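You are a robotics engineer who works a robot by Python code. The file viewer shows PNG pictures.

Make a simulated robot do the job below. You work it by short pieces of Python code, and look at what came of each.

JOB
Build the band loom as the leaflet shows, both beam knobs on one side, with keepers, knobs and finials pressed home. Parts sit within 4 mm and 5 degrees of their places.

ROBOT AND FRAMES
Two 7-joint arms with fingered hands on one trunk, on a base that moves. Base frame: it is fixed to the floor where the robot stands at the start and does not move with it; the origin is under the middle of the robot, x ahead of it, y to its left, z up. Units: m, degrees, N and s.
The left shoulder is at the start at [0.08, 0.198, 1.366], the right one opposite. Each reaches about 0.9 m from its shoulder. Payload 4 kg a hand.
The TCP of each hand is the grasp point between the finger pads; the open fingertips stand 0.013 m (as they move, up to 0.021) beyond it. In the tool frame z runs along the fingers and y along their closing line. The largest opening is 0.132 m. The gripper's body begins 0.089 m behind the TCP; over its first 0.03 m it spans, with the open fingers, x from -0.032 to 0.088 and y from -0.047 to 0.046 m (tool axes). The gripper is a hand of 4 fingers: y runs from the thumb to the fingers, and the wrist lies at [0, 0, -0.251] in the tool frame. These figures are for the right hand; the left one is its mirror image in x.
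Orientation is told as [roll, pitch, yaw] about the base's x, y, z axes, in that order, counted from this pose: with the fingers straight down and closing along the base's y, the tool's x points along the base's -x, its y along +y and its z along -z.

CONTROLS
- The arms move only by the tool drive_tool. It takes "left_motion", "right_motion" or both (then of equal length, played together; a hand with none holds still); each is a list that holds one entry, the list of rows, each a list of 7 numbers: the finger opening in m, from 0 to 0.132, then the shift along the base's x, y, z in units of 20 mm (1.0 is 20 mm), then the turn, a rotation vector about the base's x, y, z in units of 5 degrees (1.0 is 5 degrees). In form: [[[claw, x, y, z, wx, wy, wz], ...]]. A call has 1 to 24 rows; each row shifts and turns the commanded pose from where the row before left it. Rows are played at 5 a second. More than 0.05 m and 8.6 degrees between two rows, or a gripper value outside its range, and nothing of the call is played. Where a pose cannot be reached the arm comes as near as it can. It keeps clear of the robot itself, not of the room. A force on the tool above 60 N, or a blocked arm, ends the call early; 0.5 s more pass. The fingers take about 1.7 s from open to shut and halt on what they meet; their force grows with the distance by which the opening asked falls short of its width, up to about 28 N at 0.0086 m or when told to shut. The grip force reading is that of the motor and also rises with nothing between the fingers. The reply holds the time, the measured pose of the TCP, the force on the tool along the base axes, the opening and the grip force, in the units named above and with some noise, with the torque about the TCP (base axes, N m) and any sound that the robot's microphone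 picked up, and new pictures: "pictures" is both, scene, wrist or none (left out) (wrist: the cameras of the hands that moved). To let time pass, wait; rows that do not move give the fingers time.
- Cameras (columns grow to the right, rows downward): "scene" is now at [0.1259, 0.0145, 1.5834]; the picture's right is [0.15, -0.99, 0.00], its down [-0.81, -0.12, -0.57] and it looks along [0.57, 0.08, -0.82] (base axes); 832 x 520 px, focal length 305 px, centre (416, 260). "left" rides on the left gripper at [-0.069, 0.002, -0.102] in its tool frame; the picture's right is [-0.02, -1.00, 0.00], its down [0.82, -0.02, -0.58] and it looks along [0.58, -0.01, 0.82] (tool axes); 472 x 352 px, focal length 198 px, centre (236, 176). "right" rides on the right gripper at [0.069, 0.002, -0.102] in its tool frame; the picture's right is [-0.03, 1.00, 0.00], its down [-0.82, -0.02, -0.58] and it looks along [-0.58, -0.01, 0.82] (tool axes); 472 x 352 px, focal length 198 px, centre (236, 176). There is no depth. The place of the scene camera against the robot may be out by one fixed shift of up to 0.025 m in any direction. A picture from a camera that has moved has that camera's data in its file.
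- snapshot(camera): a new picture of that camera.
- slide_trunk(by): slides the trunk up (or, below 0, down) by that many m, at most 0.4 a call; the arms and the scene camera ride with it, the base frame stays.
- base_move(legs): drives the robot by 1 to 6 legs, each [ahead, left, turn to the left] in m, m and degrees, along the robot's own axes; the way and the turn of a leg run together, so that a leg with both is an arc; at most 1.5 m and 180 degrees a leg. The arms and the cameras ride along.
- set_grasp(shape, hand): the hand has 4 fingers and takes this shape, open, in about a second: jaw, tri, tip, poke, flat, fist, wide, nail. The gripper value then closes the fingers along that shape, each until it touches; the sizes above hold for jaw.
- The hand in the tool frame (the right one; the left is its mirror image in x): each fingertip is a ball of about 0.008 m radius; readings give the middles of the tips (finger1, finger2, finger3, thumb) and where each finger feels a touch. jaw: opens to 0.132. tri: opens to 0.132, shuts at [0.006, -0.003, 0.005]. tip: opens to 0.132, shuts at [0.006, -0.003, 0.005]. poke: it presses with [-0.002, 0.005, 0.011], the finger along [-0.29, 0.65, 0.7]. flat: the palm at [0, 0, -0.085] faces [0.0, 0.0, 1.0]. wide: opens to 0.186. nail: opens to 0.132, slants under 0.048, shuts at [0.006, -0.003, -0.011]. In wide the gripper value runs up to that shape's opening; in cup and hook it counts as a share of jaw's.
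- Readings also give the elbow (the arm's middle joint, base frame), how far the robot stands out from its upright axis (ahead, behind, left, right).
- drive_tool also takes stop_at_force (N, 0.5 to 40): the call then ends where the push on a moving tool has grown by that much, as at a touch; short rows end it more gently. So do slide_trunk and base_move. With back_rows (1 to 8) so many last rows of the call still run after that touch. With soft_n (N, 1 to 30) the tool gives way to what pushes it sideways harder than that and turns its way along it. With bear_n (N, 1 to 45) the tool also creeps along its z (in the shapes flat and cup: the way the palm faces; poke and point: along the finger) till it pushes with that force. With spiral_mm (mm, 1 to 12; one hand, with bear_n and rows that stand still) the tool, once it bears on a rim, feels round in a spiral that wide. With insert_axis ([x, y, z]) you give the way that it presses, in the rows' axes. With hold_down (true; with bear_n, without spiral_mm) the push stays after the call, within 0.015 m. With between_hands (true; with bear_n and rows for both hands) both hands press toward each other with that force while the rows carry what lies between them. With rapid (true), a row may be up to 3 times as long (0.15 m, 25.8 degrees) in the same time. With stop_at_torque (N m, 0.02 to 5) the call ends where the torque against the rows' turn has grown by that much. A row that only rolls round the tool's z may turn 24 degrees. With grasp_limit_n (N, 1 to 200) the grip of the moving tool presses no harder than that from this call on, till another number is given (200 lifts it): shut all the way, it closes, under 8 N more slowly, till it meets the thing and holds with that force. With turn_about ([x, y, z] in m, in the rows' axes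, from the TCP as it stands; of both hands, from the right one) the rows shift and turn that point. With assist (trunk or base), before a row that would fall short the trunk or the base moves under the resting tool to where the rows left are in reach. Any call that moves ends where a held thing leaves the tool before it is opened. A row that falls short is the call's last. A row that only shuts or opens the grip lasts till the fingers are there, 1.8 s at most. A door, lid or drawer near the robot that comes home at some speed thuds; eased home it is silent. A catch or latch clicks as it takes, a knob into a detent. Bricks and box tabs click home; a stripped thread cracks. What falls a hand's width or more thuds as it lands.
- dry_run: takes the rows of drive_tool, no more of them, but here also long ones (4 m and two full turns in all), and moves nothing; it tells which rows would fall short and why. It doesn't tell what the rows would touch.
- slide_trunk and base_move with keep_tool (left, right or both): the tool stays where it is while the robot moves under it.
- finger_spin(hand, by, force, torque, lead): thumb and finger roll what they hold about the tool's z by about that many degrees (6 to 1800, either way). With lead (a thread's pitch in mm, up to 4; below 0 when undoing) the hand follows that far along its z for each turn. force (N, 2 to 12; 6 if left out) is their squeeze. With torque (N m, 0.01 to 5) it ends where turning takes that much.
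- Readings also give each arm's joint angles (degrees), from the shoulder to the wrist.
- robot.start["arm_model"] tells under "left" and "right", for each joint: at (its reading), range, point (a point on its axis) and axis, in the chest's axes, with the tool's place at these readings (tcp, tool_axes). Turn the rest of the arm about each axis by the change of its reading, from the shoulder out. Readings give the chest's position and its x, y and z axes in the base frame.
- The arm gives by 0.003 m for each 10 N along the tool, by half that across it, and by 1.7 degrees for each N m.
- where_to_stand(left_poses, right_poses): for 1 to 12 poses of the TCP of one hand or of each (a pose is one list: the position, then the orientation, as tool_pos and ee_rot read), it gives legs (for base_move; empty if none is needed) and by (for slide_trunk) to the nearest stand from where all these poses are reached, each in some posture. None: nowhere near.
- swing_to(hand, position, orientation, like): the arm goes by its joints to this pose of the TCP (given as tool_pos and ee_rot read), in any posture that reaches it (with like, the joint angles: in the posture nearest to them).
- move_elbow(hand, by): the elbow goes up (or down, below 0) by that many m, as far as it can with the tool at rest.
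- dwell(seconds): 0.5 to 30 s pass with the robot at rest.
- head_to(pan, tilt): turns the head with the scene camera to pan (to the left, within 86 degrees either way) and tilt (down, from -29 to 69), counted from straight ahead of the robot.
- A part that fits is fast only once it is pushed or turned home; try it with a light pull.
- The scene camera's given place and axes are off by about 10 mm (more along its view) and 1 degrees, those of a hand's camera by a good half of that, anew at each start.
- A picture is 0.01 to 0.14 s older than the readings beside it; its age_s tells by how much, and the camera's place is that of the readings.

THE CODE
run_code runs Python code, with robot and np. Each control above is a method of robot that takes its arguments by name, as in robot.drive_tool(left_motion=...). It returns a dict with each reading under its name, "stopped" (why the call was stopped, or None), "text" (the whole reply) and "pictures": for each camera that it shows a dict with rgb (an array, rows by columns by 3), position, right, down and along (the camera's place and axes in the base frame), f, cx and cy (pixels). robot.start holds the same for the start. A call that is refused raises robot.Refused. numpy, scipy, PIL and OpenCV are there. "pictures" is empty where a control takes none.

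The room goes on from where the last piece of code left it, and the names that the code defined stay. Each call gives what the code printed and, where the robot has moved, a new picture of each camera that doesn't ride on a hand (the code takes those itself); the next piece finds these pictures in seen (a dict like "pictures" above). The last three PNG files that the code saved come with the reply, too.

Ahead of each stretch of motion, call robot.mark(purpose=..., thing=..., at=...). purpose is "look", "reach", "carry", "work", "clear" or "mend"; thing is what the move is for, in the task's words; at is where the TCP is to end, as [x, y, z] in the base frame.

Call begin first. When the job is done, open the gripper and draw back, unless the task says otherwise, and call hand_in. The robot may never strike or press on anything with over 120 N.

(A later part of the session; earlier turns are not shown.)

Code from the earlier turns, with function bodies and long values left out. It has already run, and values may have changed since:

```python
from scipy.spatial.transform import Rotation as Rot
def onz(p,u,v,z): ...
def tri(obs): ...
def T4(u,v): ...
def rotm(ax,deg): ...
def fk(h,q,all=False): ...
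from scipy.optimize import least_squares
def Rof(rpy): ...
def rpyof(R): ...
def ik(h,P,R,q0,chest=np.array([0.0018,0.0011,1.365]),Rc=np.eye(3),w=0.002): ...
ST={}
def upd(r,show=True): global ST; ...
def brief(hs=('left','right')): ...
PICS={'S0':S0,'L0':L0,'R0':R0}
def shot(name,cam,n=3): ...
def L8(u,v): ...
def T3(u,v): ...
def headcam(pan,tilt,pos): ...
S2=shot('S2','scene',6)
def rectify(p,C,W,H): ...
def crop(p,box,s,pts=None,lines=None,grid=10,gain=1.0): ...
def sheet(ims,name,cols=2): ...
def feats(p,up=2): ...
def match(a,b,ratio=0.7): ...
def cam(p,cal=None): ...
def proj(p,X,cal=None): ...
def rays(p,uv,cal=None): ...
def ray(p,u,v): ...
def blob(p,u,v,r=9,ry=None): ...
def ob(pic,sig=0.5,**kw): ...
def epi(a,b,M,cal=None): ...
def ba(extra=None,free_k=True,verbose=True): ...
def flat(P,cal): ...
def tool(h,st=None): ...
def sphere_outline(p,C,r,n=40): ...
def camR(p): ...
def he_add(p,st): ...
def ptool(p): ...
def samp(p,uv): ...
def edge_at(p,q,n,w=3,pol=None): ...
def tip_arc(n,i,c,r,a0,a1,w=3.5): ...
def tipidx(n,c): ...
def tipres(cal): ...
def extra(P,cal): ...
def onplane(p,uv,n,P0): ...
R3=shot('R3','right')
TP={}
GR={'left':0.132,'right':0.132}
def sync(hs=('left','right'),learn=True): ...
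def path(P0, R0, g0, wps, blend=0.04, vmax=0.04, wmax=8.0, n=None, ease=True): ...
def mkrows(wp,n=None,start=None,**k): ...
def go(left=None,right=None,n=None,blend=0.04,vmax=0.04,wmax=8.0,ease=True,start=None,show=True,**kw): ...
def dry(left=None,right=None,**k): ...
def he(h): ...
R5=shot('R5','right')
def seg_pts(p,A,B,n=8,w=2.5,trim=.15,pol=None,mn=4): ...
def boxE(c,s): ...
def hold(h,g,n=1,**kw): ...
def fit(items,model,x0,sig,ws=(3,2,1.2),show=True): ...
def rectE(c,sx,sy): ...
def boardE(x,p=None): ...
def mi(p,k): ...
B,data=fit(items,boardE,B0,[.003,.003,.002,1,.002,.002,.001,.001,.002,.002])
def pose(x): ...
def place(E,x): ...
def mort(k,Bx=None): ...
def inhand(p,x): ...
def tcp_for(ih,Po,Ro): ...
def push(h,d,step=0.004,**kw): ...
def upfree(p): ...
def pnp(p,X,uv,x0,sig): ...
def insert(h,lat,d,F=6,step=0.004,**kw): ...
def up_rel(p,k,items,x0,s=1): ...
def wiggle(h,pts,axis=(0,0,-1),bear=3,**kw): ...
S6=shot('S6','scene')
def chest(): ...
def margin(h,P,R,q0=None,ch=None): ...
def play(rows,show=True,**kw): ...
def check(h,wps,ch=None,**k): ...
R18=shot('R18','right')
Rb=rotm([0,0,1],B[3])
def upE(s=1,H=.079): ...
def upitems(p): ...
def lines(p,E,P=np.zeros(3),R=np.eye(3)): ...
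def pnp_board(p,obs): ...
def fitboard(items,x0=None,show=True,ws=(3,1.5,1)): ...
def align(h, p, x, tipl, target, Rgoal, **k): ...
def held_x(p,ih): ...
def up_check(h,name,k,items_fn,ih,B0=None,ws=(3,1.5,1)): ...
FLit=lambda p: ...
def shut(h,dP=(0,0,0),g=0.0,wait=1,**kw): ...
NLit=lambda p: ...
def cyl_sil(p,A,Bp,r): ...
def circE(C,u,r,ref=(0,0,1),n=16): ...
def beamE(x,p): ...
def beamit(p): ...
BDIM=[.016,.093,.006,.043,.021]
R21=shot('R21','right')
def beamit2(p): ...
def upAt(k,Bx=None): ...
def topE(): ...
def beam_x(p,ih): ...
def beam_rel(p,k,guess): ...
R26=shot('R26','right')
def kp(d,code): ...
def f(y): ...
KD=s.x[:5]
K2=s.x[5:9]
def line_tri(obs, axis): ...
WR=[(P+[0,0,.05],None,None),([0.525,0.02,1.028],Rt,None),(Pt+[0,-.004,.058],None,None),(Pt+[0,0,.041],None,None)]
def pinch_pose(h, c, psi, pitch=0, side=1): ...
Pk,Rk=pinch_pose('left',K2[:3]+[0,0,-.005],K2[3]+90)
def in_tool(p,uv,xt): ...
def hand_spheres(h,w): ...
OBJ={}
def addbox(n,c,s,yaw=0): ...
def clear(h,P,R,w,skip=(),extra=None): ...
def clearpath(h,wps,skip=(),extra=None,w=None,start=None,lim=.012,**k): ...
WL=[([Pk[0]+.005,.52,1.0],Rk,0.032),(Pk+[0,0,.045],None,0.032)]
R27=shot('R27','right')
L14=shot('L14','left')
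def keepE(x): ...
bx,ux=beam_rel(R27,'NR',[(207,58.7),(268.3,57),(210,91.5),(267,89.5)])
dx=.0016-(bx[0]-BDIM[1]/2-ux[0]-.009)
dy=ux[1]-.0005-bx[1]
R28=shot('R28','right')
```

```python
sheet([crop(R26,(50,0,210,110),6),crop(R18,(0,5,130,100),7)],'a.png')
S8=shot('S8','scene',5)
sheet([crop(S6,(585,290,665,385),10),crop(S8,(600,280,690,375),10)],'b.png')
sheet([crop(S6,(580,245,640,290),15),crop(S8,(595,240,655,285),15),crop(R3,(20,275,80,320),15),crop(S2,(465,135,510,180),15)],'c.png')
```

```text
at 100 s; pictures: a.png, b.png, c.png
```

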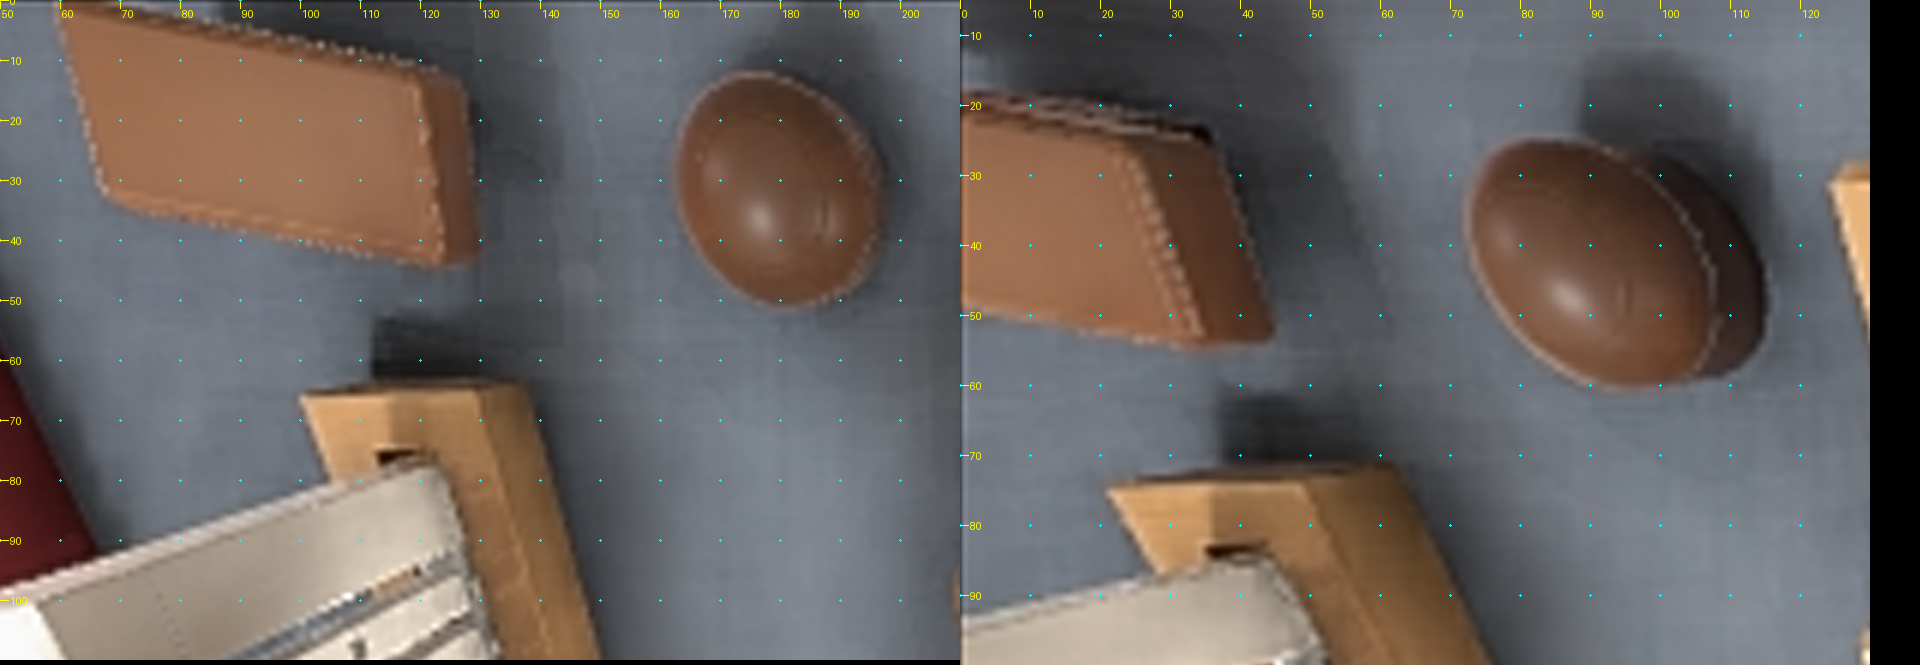

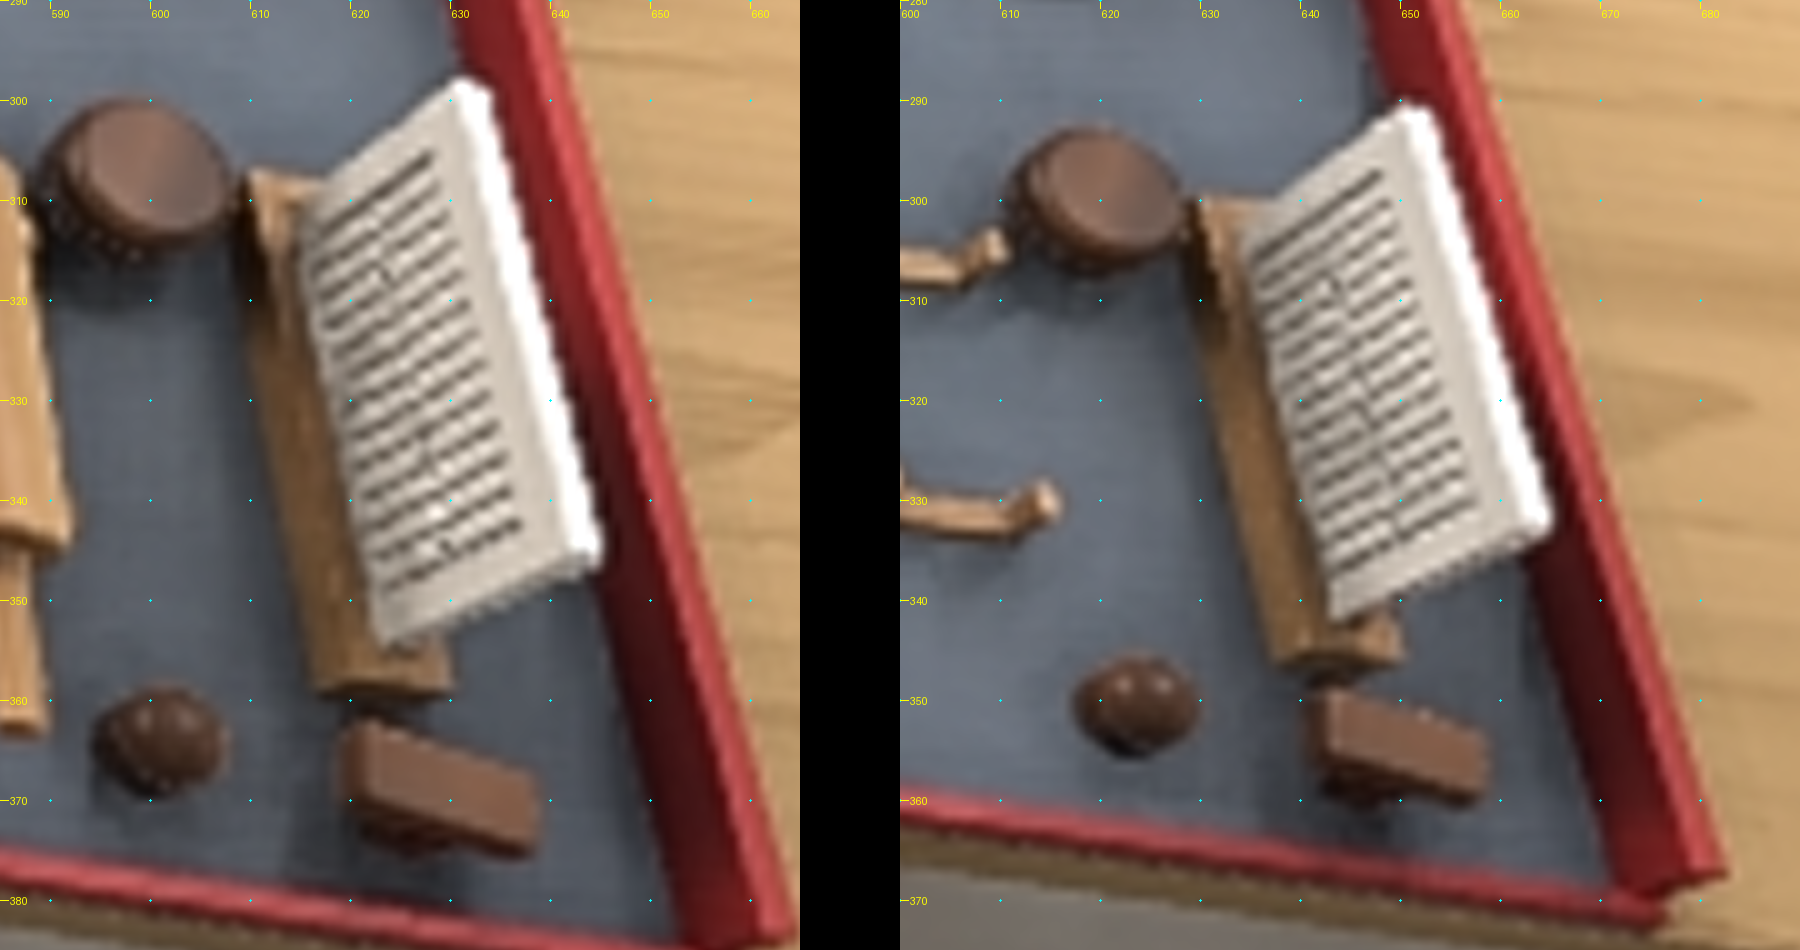

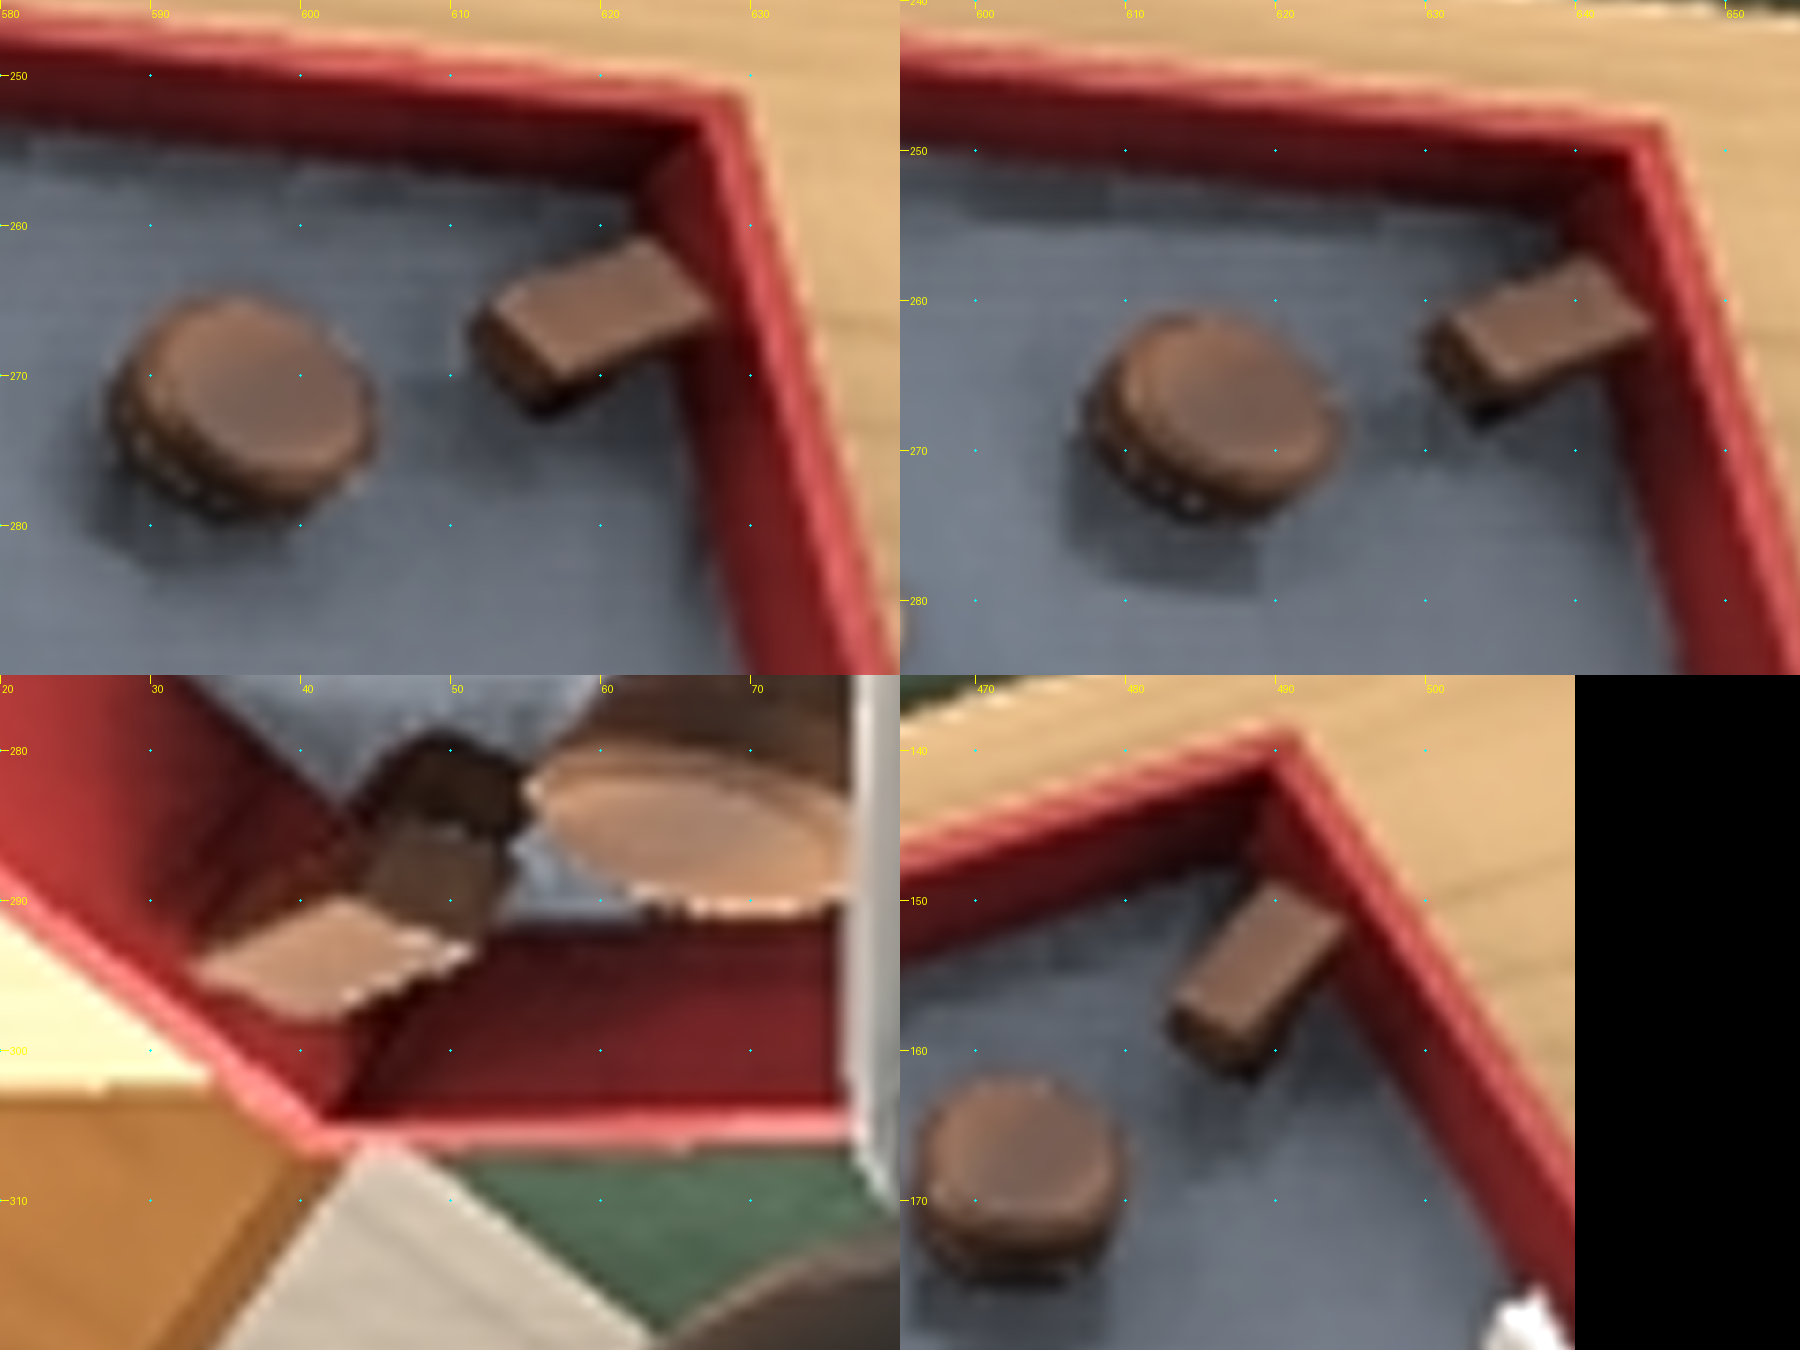

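```python
def keeper_from(obs,k0):
    def f(k): return np.r_[np.concatenate([(proj(p,rotm([0,0,1],k[3])@kp(KD,c)+k[:3])-uv) for p,c,uv in obs]),(k[2]-.912)/.001]
    s=least_squares(f,k0,x_scale=[.001,.001,.001,1]);print(s.x,np.abs(s.fun).mean().round(2));return s.x
K4=keeper_from([(R26,(0,1,-1),(67,33)),(R26,(0,1,1),(123.5,44.3)),(R26,(0,-1,1),(119.5,11.5)),(R18,(0,1,1),(34,54.5)),(R18,(0,-1,1),(24,25.5)),(S6,(0,1,1),(621.5,362)),(S6,(0,1,-1),(638.7,367.5)),(S6,(0,-1,-1),(639,374))],[.45,-.3,.912,-12])
K3=keeper_from([(R21,(0,-1,1),(36,228.5)),(R21,(0,1,1),(45.3,234)),(R21,(0,1,-1),(35,240.5)),(R21,(0,-1,-1),(25.3,235)),(S6,(0,-1,1),(617.5,270)),(S6,(0,1,1),(612.5,265.5)),(S6,(0,1,-1),(623,260.8)),(S6,(0,-1,-1),(627.7,265.5)),(R3,(0,-1,1),(43,289.5)),(R3,(0,1,1),(52,293.5)),(R3,(0,1,-1),(41.5,298)),(R3,(0,-1,-1),(32.5,294.7))],[.72,-.33,.912,30])
FIN2=tri([(R26,179.8,31.5),(R18,90.3,42.8),(S6,601.8,363.8)]);print('finial2 ball',FIN2)
print('heddle near top',tri([(R26,45,101),(S6,645,346)]),tri([(R26,56.3,100.5),(S6,642,345.5)]),'far top',tri([(R18,55,237),(S6,630.7,298)]),tri([(R18,47,241),(S6,634,299)]))
print('stand corners',tri([(R26,100,66),(R18,20.7,74.7),(S6,630.3,358.5)]),tri([(R26,129.5,65),(R18,49.7,74),(S6,618,357.7)]))
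print('rim corner inner top',tri([(R3,41.3,305),(S6,626.7,253.3),(S8,643.6,250.3)]),onz(R26,43.5,100,.9123))
print('knob1 top',tri([(R26,195,251.8),(S6,597.2,270.5),(S8,617,266.7)]),'knob2 top',tri([(R3,38.5,251.5),(S6,600,306.7),(S8,620.3,298.7)]))
```

```text
[  0.4541  -0.3002   0.9116 -12.2045] 0.6
[ 0.7244 -0.3322  0.9114 30.3075] 0.36
finial2 ball (array([ 0.4598, -0.2489,  0.8996]), [0.0005, 0.0007, 0.0002])
heddle near top (array([ 0.488 , -0.3077,  0.9661]), [0.0001, 0.0001]) (array([ 0.4877, -0.3011,  0.9671]), [0.0001, 0.0001]) far top (array([ 0.601 , -0.3056,  0.962 ]), [0.0001, 0.0001]) (array([ 0.597 , -0.3072,  0.9682]), [0.0015, 0.0015])
stand corners (array([ 0.4793, -0.3109,  0.9033]), [0.0007, 0.0006, 0.0007]) (array([ 0.4792, -0.289 ,  0.9001]), [0.0013, 0.001, 0.002])
rim corner inner top (array([ 0.7673, -0.3577,  0.913 ]), [0.0006, 0.0001, 0.0006]) [ 0.4993 -0.358   0.9123]
knob1 top (array([ 0.7017, -0.2723,  0.9085]), [0.0008, 0.0008, 0.0005]) knob2 top (array([ 0.5967, -0.2625,  0.909 ]), [0.0021, 0.0002, 0.002])
at 100 s; pictures: none, as the robot has not moved
```

```python
addbox('beamR',(mort('NR')+mort('FR'))/2+[0,0,.056],[.095,.032,.032]);addbox('axleR',mort('NR')+[-.018,0,.056],[.028,.012,.012])
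addbox('heddle',[.543,-.3045,.928],[.11,.007,.078]);addbox('hstand',[.543,-.302,.894],[.128,.026,.015]);addbox('fin2',[.4598,-.2489,.899],[.019,.019,.024])
addbox('knob2',[.5967,-.2625,.898],[.034,.034,.022]);addbox('knob1',[.7017,-.2723,.898],[.034,.034,.022],30);addbox('rightrim',[.6,-.361,.9],[.35,.006,.025])
def keepfit(p,x0,items=None,sig=(.002,.002,.0003,.1,.1,2),ws=(2.5,1.5,1)):
    x,d=fit(items or [(p,k,.15,.85) for k in range(4)],lambda x,p:keepE(x),x0,sig,ws=ws);return x
L15=shot('L15','left')
k=keepfit(L15,np.r_[K2[:3]+[0.0007,-.001,0],0,0,K2[3]])
Pk,Rk=pinch_pose('left',k[:3]+[0,0,-.0055],k[5]+90)
robot.mark(purpose='clear',thing='second beam',at=[0.52,0.127,1.02])
hold('right',0.046,show=False)
P4,R4k=pinch_pose('right',K4[:3]+[0,0,-.0045],K4[3],side=-1);print(P4)
robot.mark(purpose='reach',thing='keepers',at=list(Pk))
P=TP['right'][0]
WR=[([P[0],P[1],1.02],None,None),([.48,-.02,1.02],None,None),(P4+[0,.02,.075],R4k,0.046),(P4+[0,0,.045],None,0.044)]
WL=[(Pk+[0,0,.03],Rk,0.031),(Pk,None,0.03)]
clearpath('right',WR+[(P4,None,None)],blend=.025);clearpath('left',WL)
dry(left=WL,right=WR,blend=.025)
crop(L15,(210,70,270,150),8,lines=lines(L15,keepE(k)[:4])).save('a.png')
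```

```text
fit [   0.4722    0.4895    0.9164   -0.0094    0.0111 -100.7727] 
 sd [0.0003 0.0001 0.0009 0.101  0.1014 0.7029] 
 res [(0, 0.19), (1, 0.41), (2, 0.27), (3, 0.15)]
[ 0.4365 -0.2964  0.9121]
clearance right {'nearrim': 4.6, 'rightrim': 11.0, 'beamR': 6.2, 'fin2': -0.6}
clearance left {'nearrim': 8.4, 'board': 7.8, 'upNL': 5.0, 'beamL': 10.6}
14 rows; every row is in reach
left fingertips at the last pose, as now bent (base frame): [[0.477, 0.515, 0.912], [0.441, 0.522, 0.912], [0.432, 0.474, 0.912], [0.468, 0.468, 0.912]]
right fingertips at the last pose, as now bent (base frame): [[0.424, -0.264, 0.952], [0.46, -0.271, 0.952], [0.446, -0.332, 0.952], [0.411, -0.324, 0.952]]
at 101 s; pictures: scene, a.png
```

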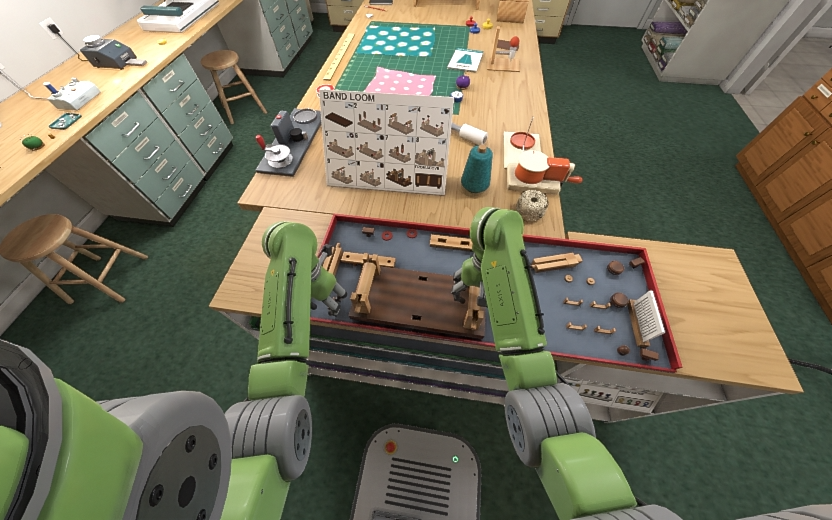

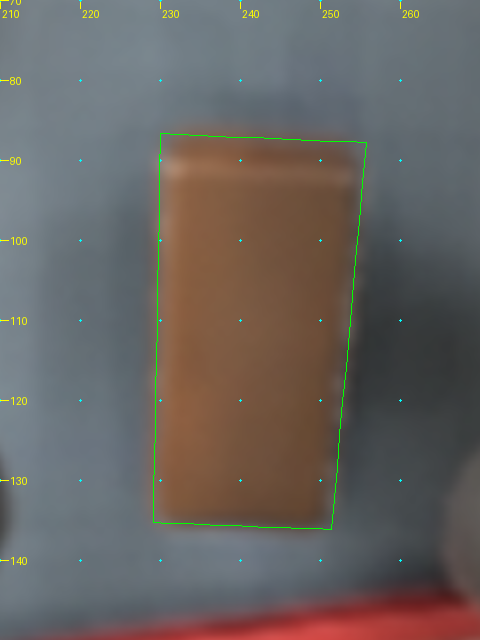

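```python
k=keepfit(L15,np.r_[K2[:3]+[0.0007,-.001,0],0,0,K2[3]],[(L15,0),(L15,1),(L15,3),(L15,6)],sig=(.002,.002,.0001,.1,.1,2))
k[2]=min(k[2],.9122)
Pk,Rk=pinch_pose('left',k[:3]+[0,0,-.0055],k[5]+90);print(Pk)
WL=[(Pk+[0,0,.03],Rk,0.031),(Pk,None,0.03)]
go(left=WL,right=WR,blend=.025)
L16=shot('L16','left');R29=shot('R29','right')
sheet([crop(L16,(170,70,310,200),6,lines=lines(L16,keepE(k))),crop(R29,(170,90,330,220),6,lines=lines(R29,keepE(np.r_[K4[:3],0,0,K4[3]])))],'a.png')
```

```text
fit [   0.4695    0.4902    0.9113    0.002    -0.0022 -101.3226] 
 sd [0.0001 0.0001 0.0001 0.1    0.1    0.6267] 
 res [(0, -0.33), (1, 0.29), (3, 0.12), (6, -0.23)]
[0.4518 0.4937 0.9108]
t 104.6 stopped: None base [0.0314, 0.2065, 0.0] chest [0.0333, 0.2048, 1.4331]
  left [0.4505, 0.4949, 0.9137] [0.3, 0.3, -11.1] F [-0.7, -0.2, 0.7] T [0.03, -0.02, -0.02] w 0.031 g 0.0 q [15.3, -33.1, 72.8, 53.1, 37.2, -113.5, 101.2]
  right [0.4354, -0.2978, 0.9572] [0.1, 0.2, -12.2] F [0.1, 0.9, 0.1] T [0.0, 0.0, -0.02] w 0.0436 g 0.0 q [43.2, -3.7, 52.3, 53.1, 134.7, 127.4, 13.4]
   exact left [0.4507 0.4932 0.9152] [  0.08   0.17 -11.14]
   exact right [ 0.4361 -0.2974  0.9564] [  0.01   0.16 -12.26]
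   > stops so far: 1
at 105 s; pictures: scene, a.png
```

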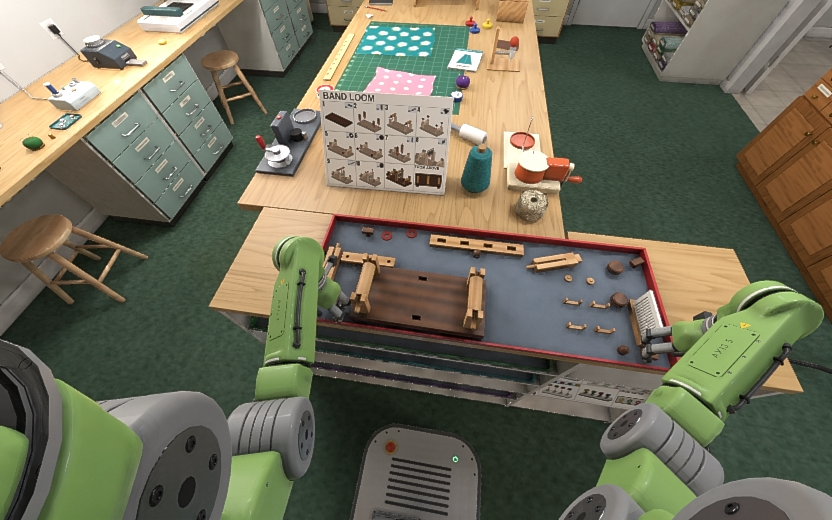

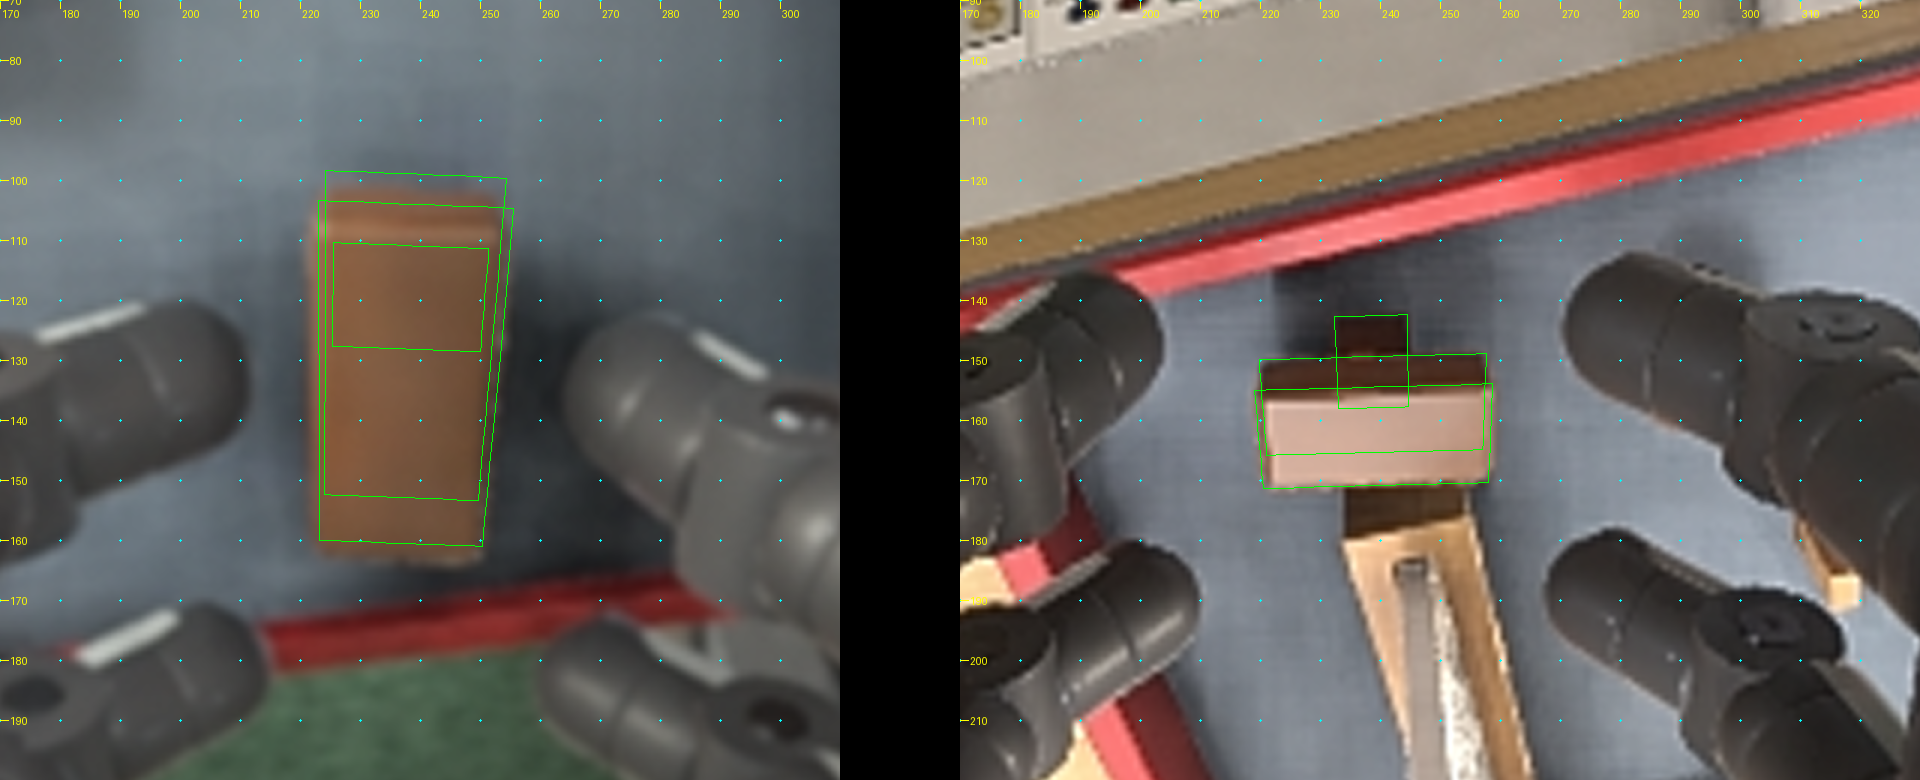

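```python
def fuse():
    for h in TP:
        TP[h]=((TP[h][0]+np.array(ST[h+'_tool_pos']))/2,TP[h][1])
rows=mkrows({'right':[(P4+[0,-.0008,0.0003],None,0.044)]},5)
rows['left']=[[0.026,0,0,-.1,0,0,0],[0.018,0,0,0,0,0,0]]+[[0,0,0,0,0,0,0]]*3
play(rows)
L17=shot('L17','left');R30=shot('R30','right')
sheet([crop(L17,(170,70,310,200),6),crop(R30,(170,110,330,240),6,lines=lines(R30,keepE(np.r_[K4[:3],0,0,K4[3]])))],'a.png')
```

```text
t 106.1 stopped: None base [0.0314, 0.2065, 0.0] chest [0.0336, 0.2046, 1.4331]
  right [0.435, -0.2966, 0.913] [0.1, 0.2, -12.2] F [0.5, -0.1, 0.9] T [-0.01, 0.0, 0.0] w 0.044 g 0.1 q [43.0, -1.5, 45.0, 52.9, 139.8, 118.8, 18.8]
  left [0.4519, 0.4948, 0.9094] [0.3, 0.4, -11.1] F [0.9, 0.3, -0.4] T [-0.02, -0.02, 0.02] w 0.0116 g 1.9 q [15.4, -32.8, 72.4, 52.9, 36.9, -113.1, 100.9]
   exact right [ 0.4357 -0.2975  0.912 ] [  0.03   0.15 -12.29]
   exact left [0.4533 0.4939 0.9108] [  0.13   0.23 -11.1 ]
   > left_touch: [[-0.0185, 0.0082, 0.0054], -, -, [-0.0179, -0.009, 0.0053]]
   > stops so far: 1
at 106 s; pictures: scene, a.png
```

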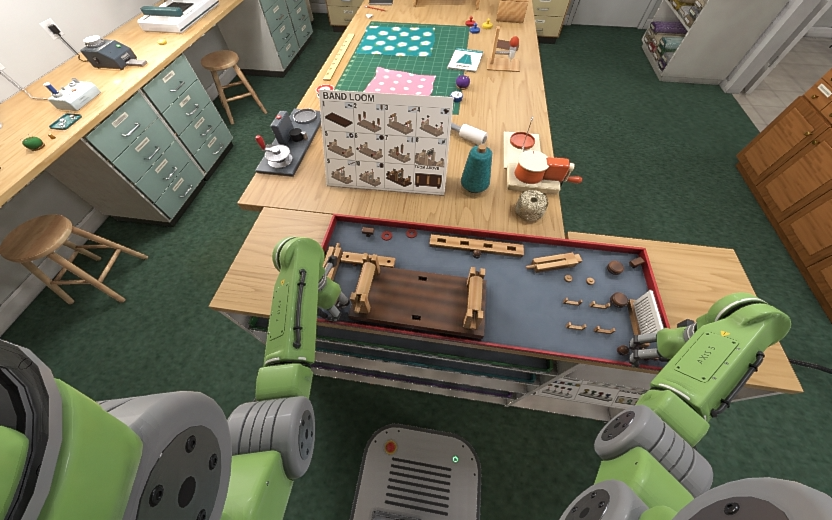

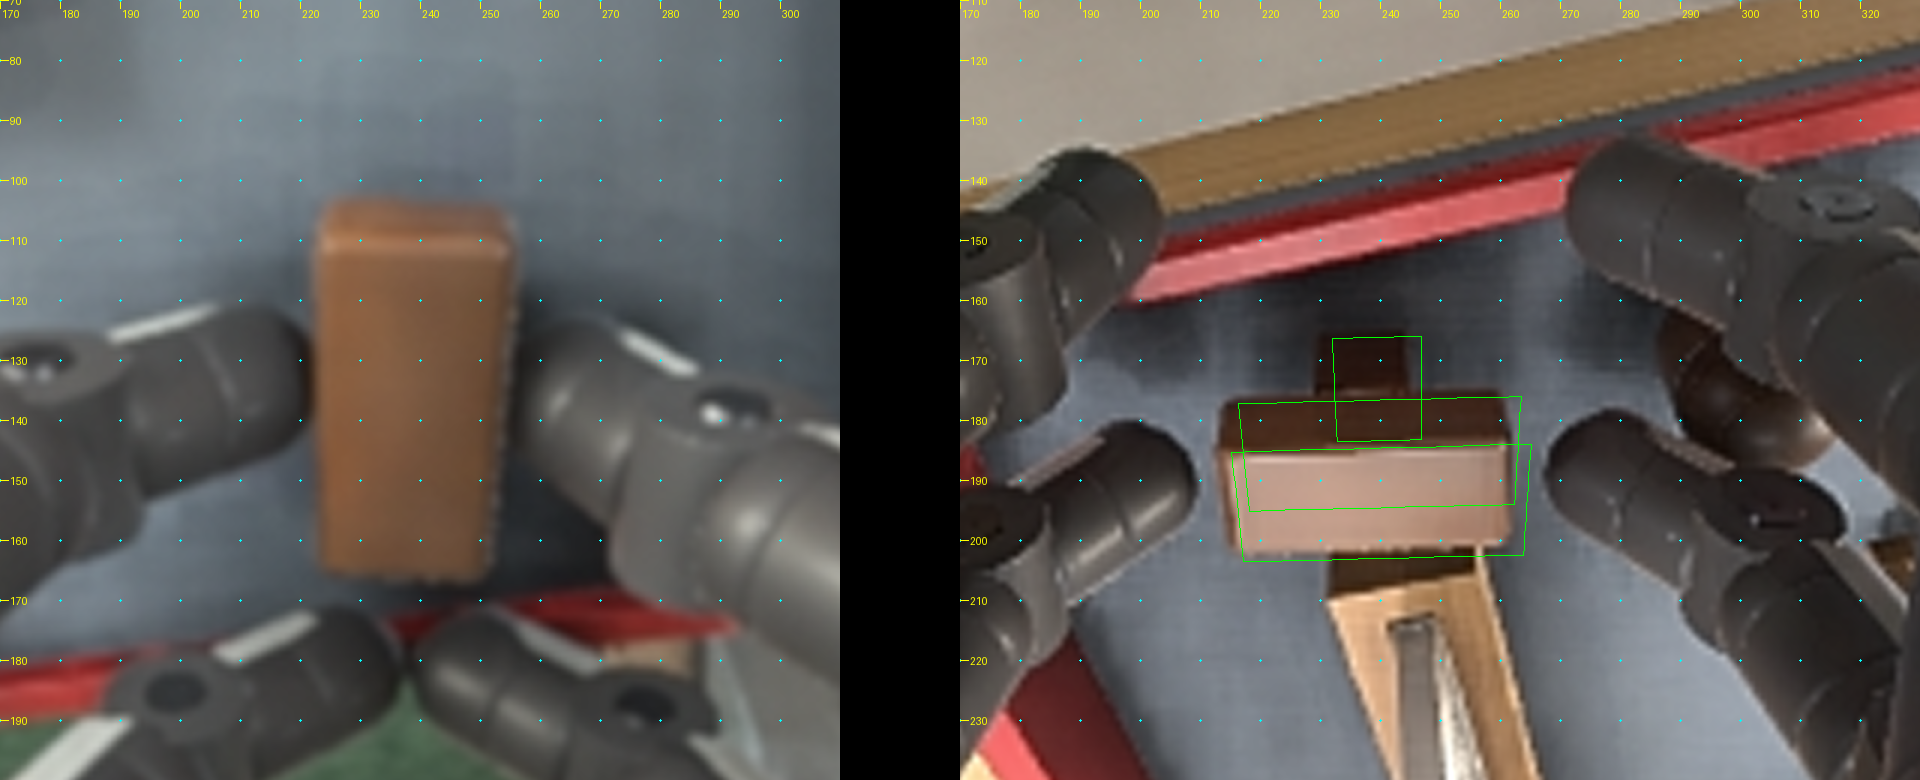

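```python
rows={'right':[[0.04,0,-.03,0,0,0,0]]+[[0,0,0,0,0,0,0]]*3}
play(rows);print(ST['left_gripper_width'],ST['left_grip_force'],ST['left_fingertips'])
L18=shot('L18','left');R31=shot('R31','right')
kl=keepfit(L18,np.r_[ptool(L18)[0]+ptool(L18)[1]@[-.018,0,-.002],0,0,k[5]],[(L18,0),(L18,1,.1,.3),(L18,3,.1,.3),(L18,1,.7,.9),(L18,3,.7,.9),(L18,6)],sig=(.002,.002,.0005,.1,.1,2))
IHL=inhand(L18,kl)
sheet([crop(L18,(170,70,310,200),6,lines=lines(L18,keepE(kl))),crop(R31,(170,110,330,240),6)],'a.png')
print(IHL[0])
```

```text
t 111.8 stopped: None base [0.0314, 0.2065, 0.0] chest [0.0335, 0.2046, 1.4331]
  right [0.4355, -0.2975, 0.9129] [0.1, 0.2, -12.2] F [-0.3, 0.5, -1.3] T [-0.02, 0.0, -0.01] w 0.0097 g 27.9 q [43.1, -1.3, 44.8, 52.7, 139.9, 118.6, 18.8]
   exact right [ 0.4352 -0.2973  0.9134] [  0.     0.11 -12.19]
   > left_mean force: [-0.04, 0.08, 0.12]
   > left_touch: [[-0.0179, 0.0085, 0.0041], -, -, [-0.018, -0.0085, 0.0043]]
   > right_mean force: [0.14, -0.27, -0.08]
   > right_touch: [-, [-0.018, 0.0192, 0.0039], [-0.0178, -0.0173, 0.0037], -]
   > stops so far: 1
0.0102 28.2 [[-0.0182, 0.0135, 0.0042], [0.0183, 0.0043, 0.0042], [0.0183, -0.0053, 0.0038], [-0.0184, -0.013, 0.0039]]
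fit [   0.4706    0.4907    0.9133    0.0017    0.002  -102.6006] 
 sd [0.0002 0.0001 0.0005 0.1    0.1    0.4513] 
 res [(0, -0.08), (1, 0.56), (1, 0.06), (3, 0.21), (6, 0.01)]
[-0.0177  0.0003 -0.0025]
at 113 s; pictures: scene, a.png
```

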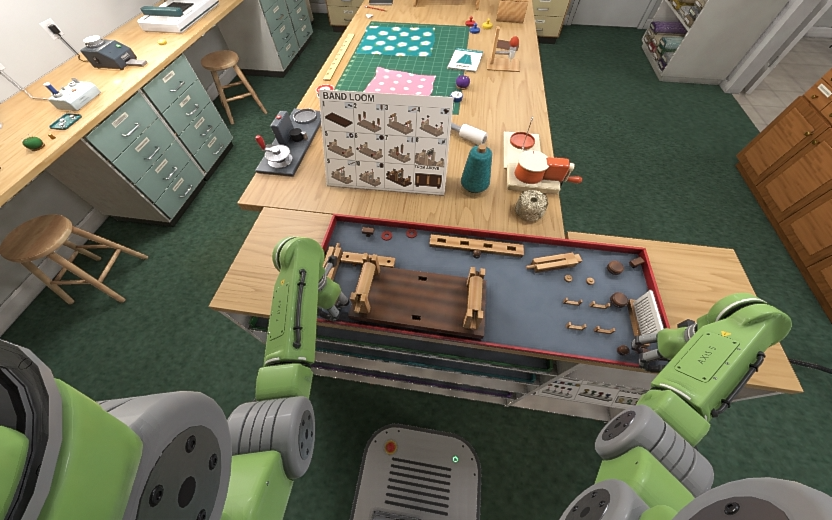

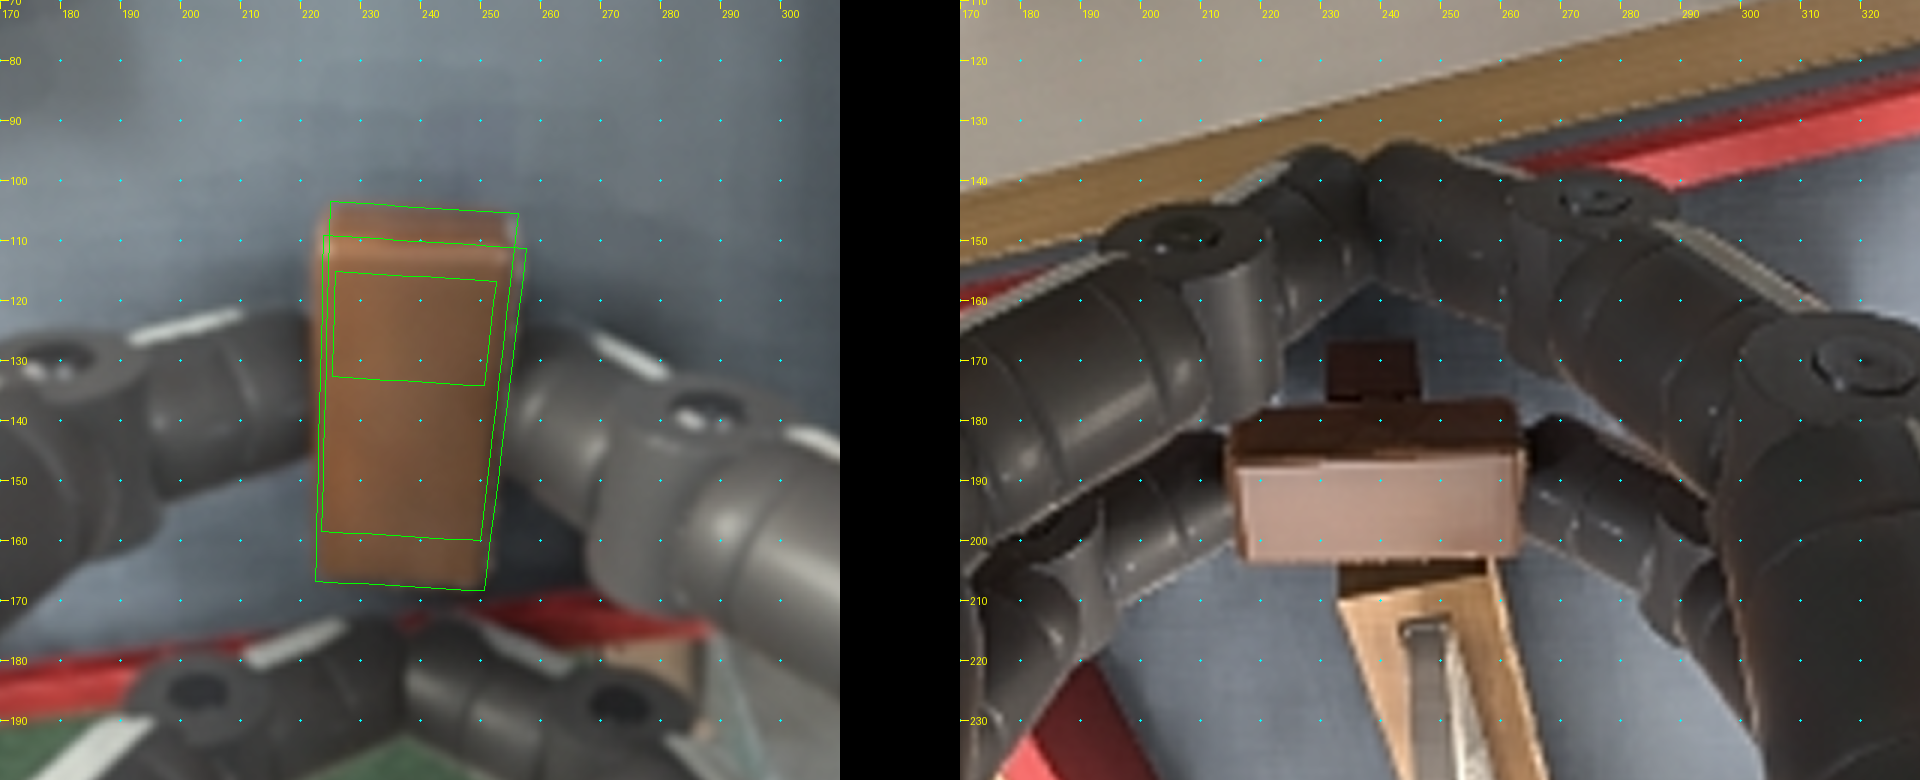

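```python
def shut(h,dP=(0,0,0),g=0.0,**kw):
    return play({h:[[GR[h]-0.004]+list(np.array(dP)/.02)+[0,0,0],[g,0,0,0,0,0,0]]},**kw)
IHL=(np.array([-.0177,0,-.0025]),Rof([0,0,-90]).T)
IHR=(np.array([-.018,0.0005,-.001]),Rof([0,0,0]).T)
PL,RL=tcp_for(IHL,mort('NL')+[0,-.001,.089],Rb);PR,RR=tcp_for(IHR,mort('NR')+[0,0,.089],Rb);print(PL,PR)
fuse();P=TP['left'][0];Q=TP['right'][0]
WL=[(P+[0,0.002,.06],None,None),([P[0]+.005,.485,1.03],[0,0,-35],None),(PL+[0,0.002,.03],RL,None),(PL+[0,0,.0205],None,None)]
WR=[(Q+[0,0,.06],None,None),([.44,-.05,1.025],RR,None),(PR+[0,-.003,.03],None,None),(PR+[0,0,.0205],None,None)]
clearpath('left',WL,w=.018,extra=[[-.018,0,.014,.009]],blend=.02);clearpath('right',WR,w=.036,extra=[[-.018,0,.016,.008]],blend=.02)
dry(left=WL,right=WR,blend=.02)
```

```text
[0.4645 0.4252 1.    ] [0.4439 0.1282 1.0015]
clearance left {'floor': 4.5, 'nearrim': 7.1, 'board': 9.9, 'upNL': 5.0}
clearance right {'floor': 6.8, 'nearrim': 10.5, 'upNR': 5.5, 'fin2': 6.4}
14 rows; every row is in reach
left fingertips at the last pose, as now bent (base frame): [[0.477, 0.408, 1.016], [0.468, 0.445, 1.016], [0.459, 0.445, 1.016], [0.45, 0.409, 1.016]]
right fingertips at the last pose, as now bent (base frame): [[0.426, 0.132, 1.017], [0.463, 0.15, 1.018], [0.462, 0.105, 1.018], [0.426, 0.123, 1.018]]
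at 115 s; pictures: scene
```

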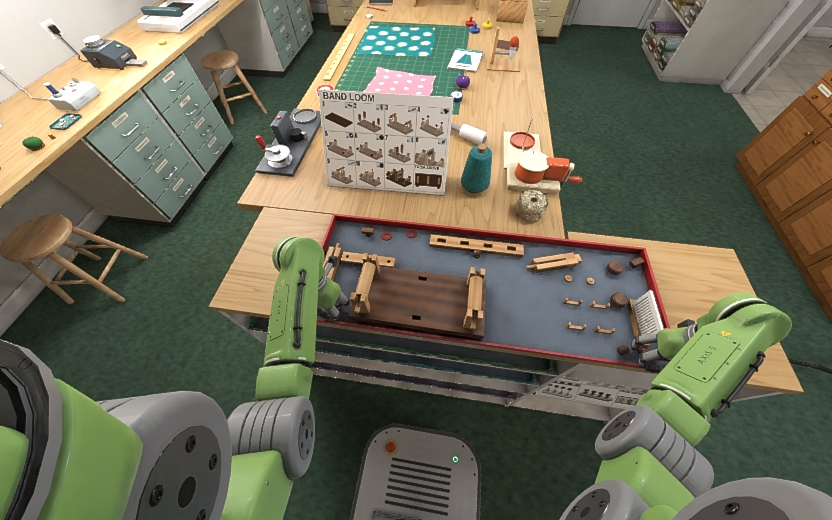

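```python
robot.mark(purpose='carry',thing='near keepers',at=list(PL))
go(left=WL,right=WR,blend=.02,vmax=.035)
L19=shot('L19','left');R32=shot('R32','right')
def upAll(): return topE()+[([-.009,-.018,0],[-.009,-.018,-.079]),([.009,-.018,0],[.009,-.018,-.079]),([-.009,-.018,-.079],[.009,-.018,-.079]),([-.009,.018,0],[-.009,.018,-.079]),([-.009,-.018,-.079],[-.009,.018,-.079])]
sheet([crop(L19,(170,40,310,200),6,lines=lines(L19,keepE(held_x(L19,IHL)))+lines(L19,place(upAll(),upAt('NL')))),crop(R32,(170,80,310,240),6,lines=lines(R32,keepE(held_x(R32,IHR)))+lines(R32,place(upAll(),upAt('NR'))))],'a.png')
sheet([crop(L19,(170,40,310,200),6),crop(R32,(170,80,310,240),6,gain=1.4)],'b.png')
```

```text
t 118.8 stopped: None base [0.0314, 0.2065, 0.0] chest [0.0342, 0.2063, 1.4332]
  left [0.4636, 0.426, 1.0208] [-0.3, -0.3, -90.6] F [0.8, 0.2, 0.0] T [-0.01, 0.03, -0.01] w 0.0101 g 27.9 q [4.3, -33.7, 79.2, 64.7, 56.4, -142.7, 51.4]
  right [0.4444, 0.127, 1.0236] [0.2, 0.1, -0.8] F [0.1, 0.5, -0.1] T [0.01, -0.01, -0.01] w 0.0097 g 28.1 q [-19.8, -29.8, 72.7, 70.0, 119.6, 148.4, 49.8]
   exact left [0.465  0.4256 1.0218] [ -0.17  -0.51 -90.67]
   exact right [0.4458 0.1278 1.0223] [ 0.13  0.07 -0.74]
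   > left_touch: [[-0.0171, 0.008, 0.0044], -, -, [-0.018, -0.0086, 0.0043]]
   > right_touch: [-, [-0.0189, 0.019, 0.0036], [-0.0182, -0.0164, 0.0033], -]
   > stops so far: 1
at 120 s; pictures: scene, a.png, b.png
```

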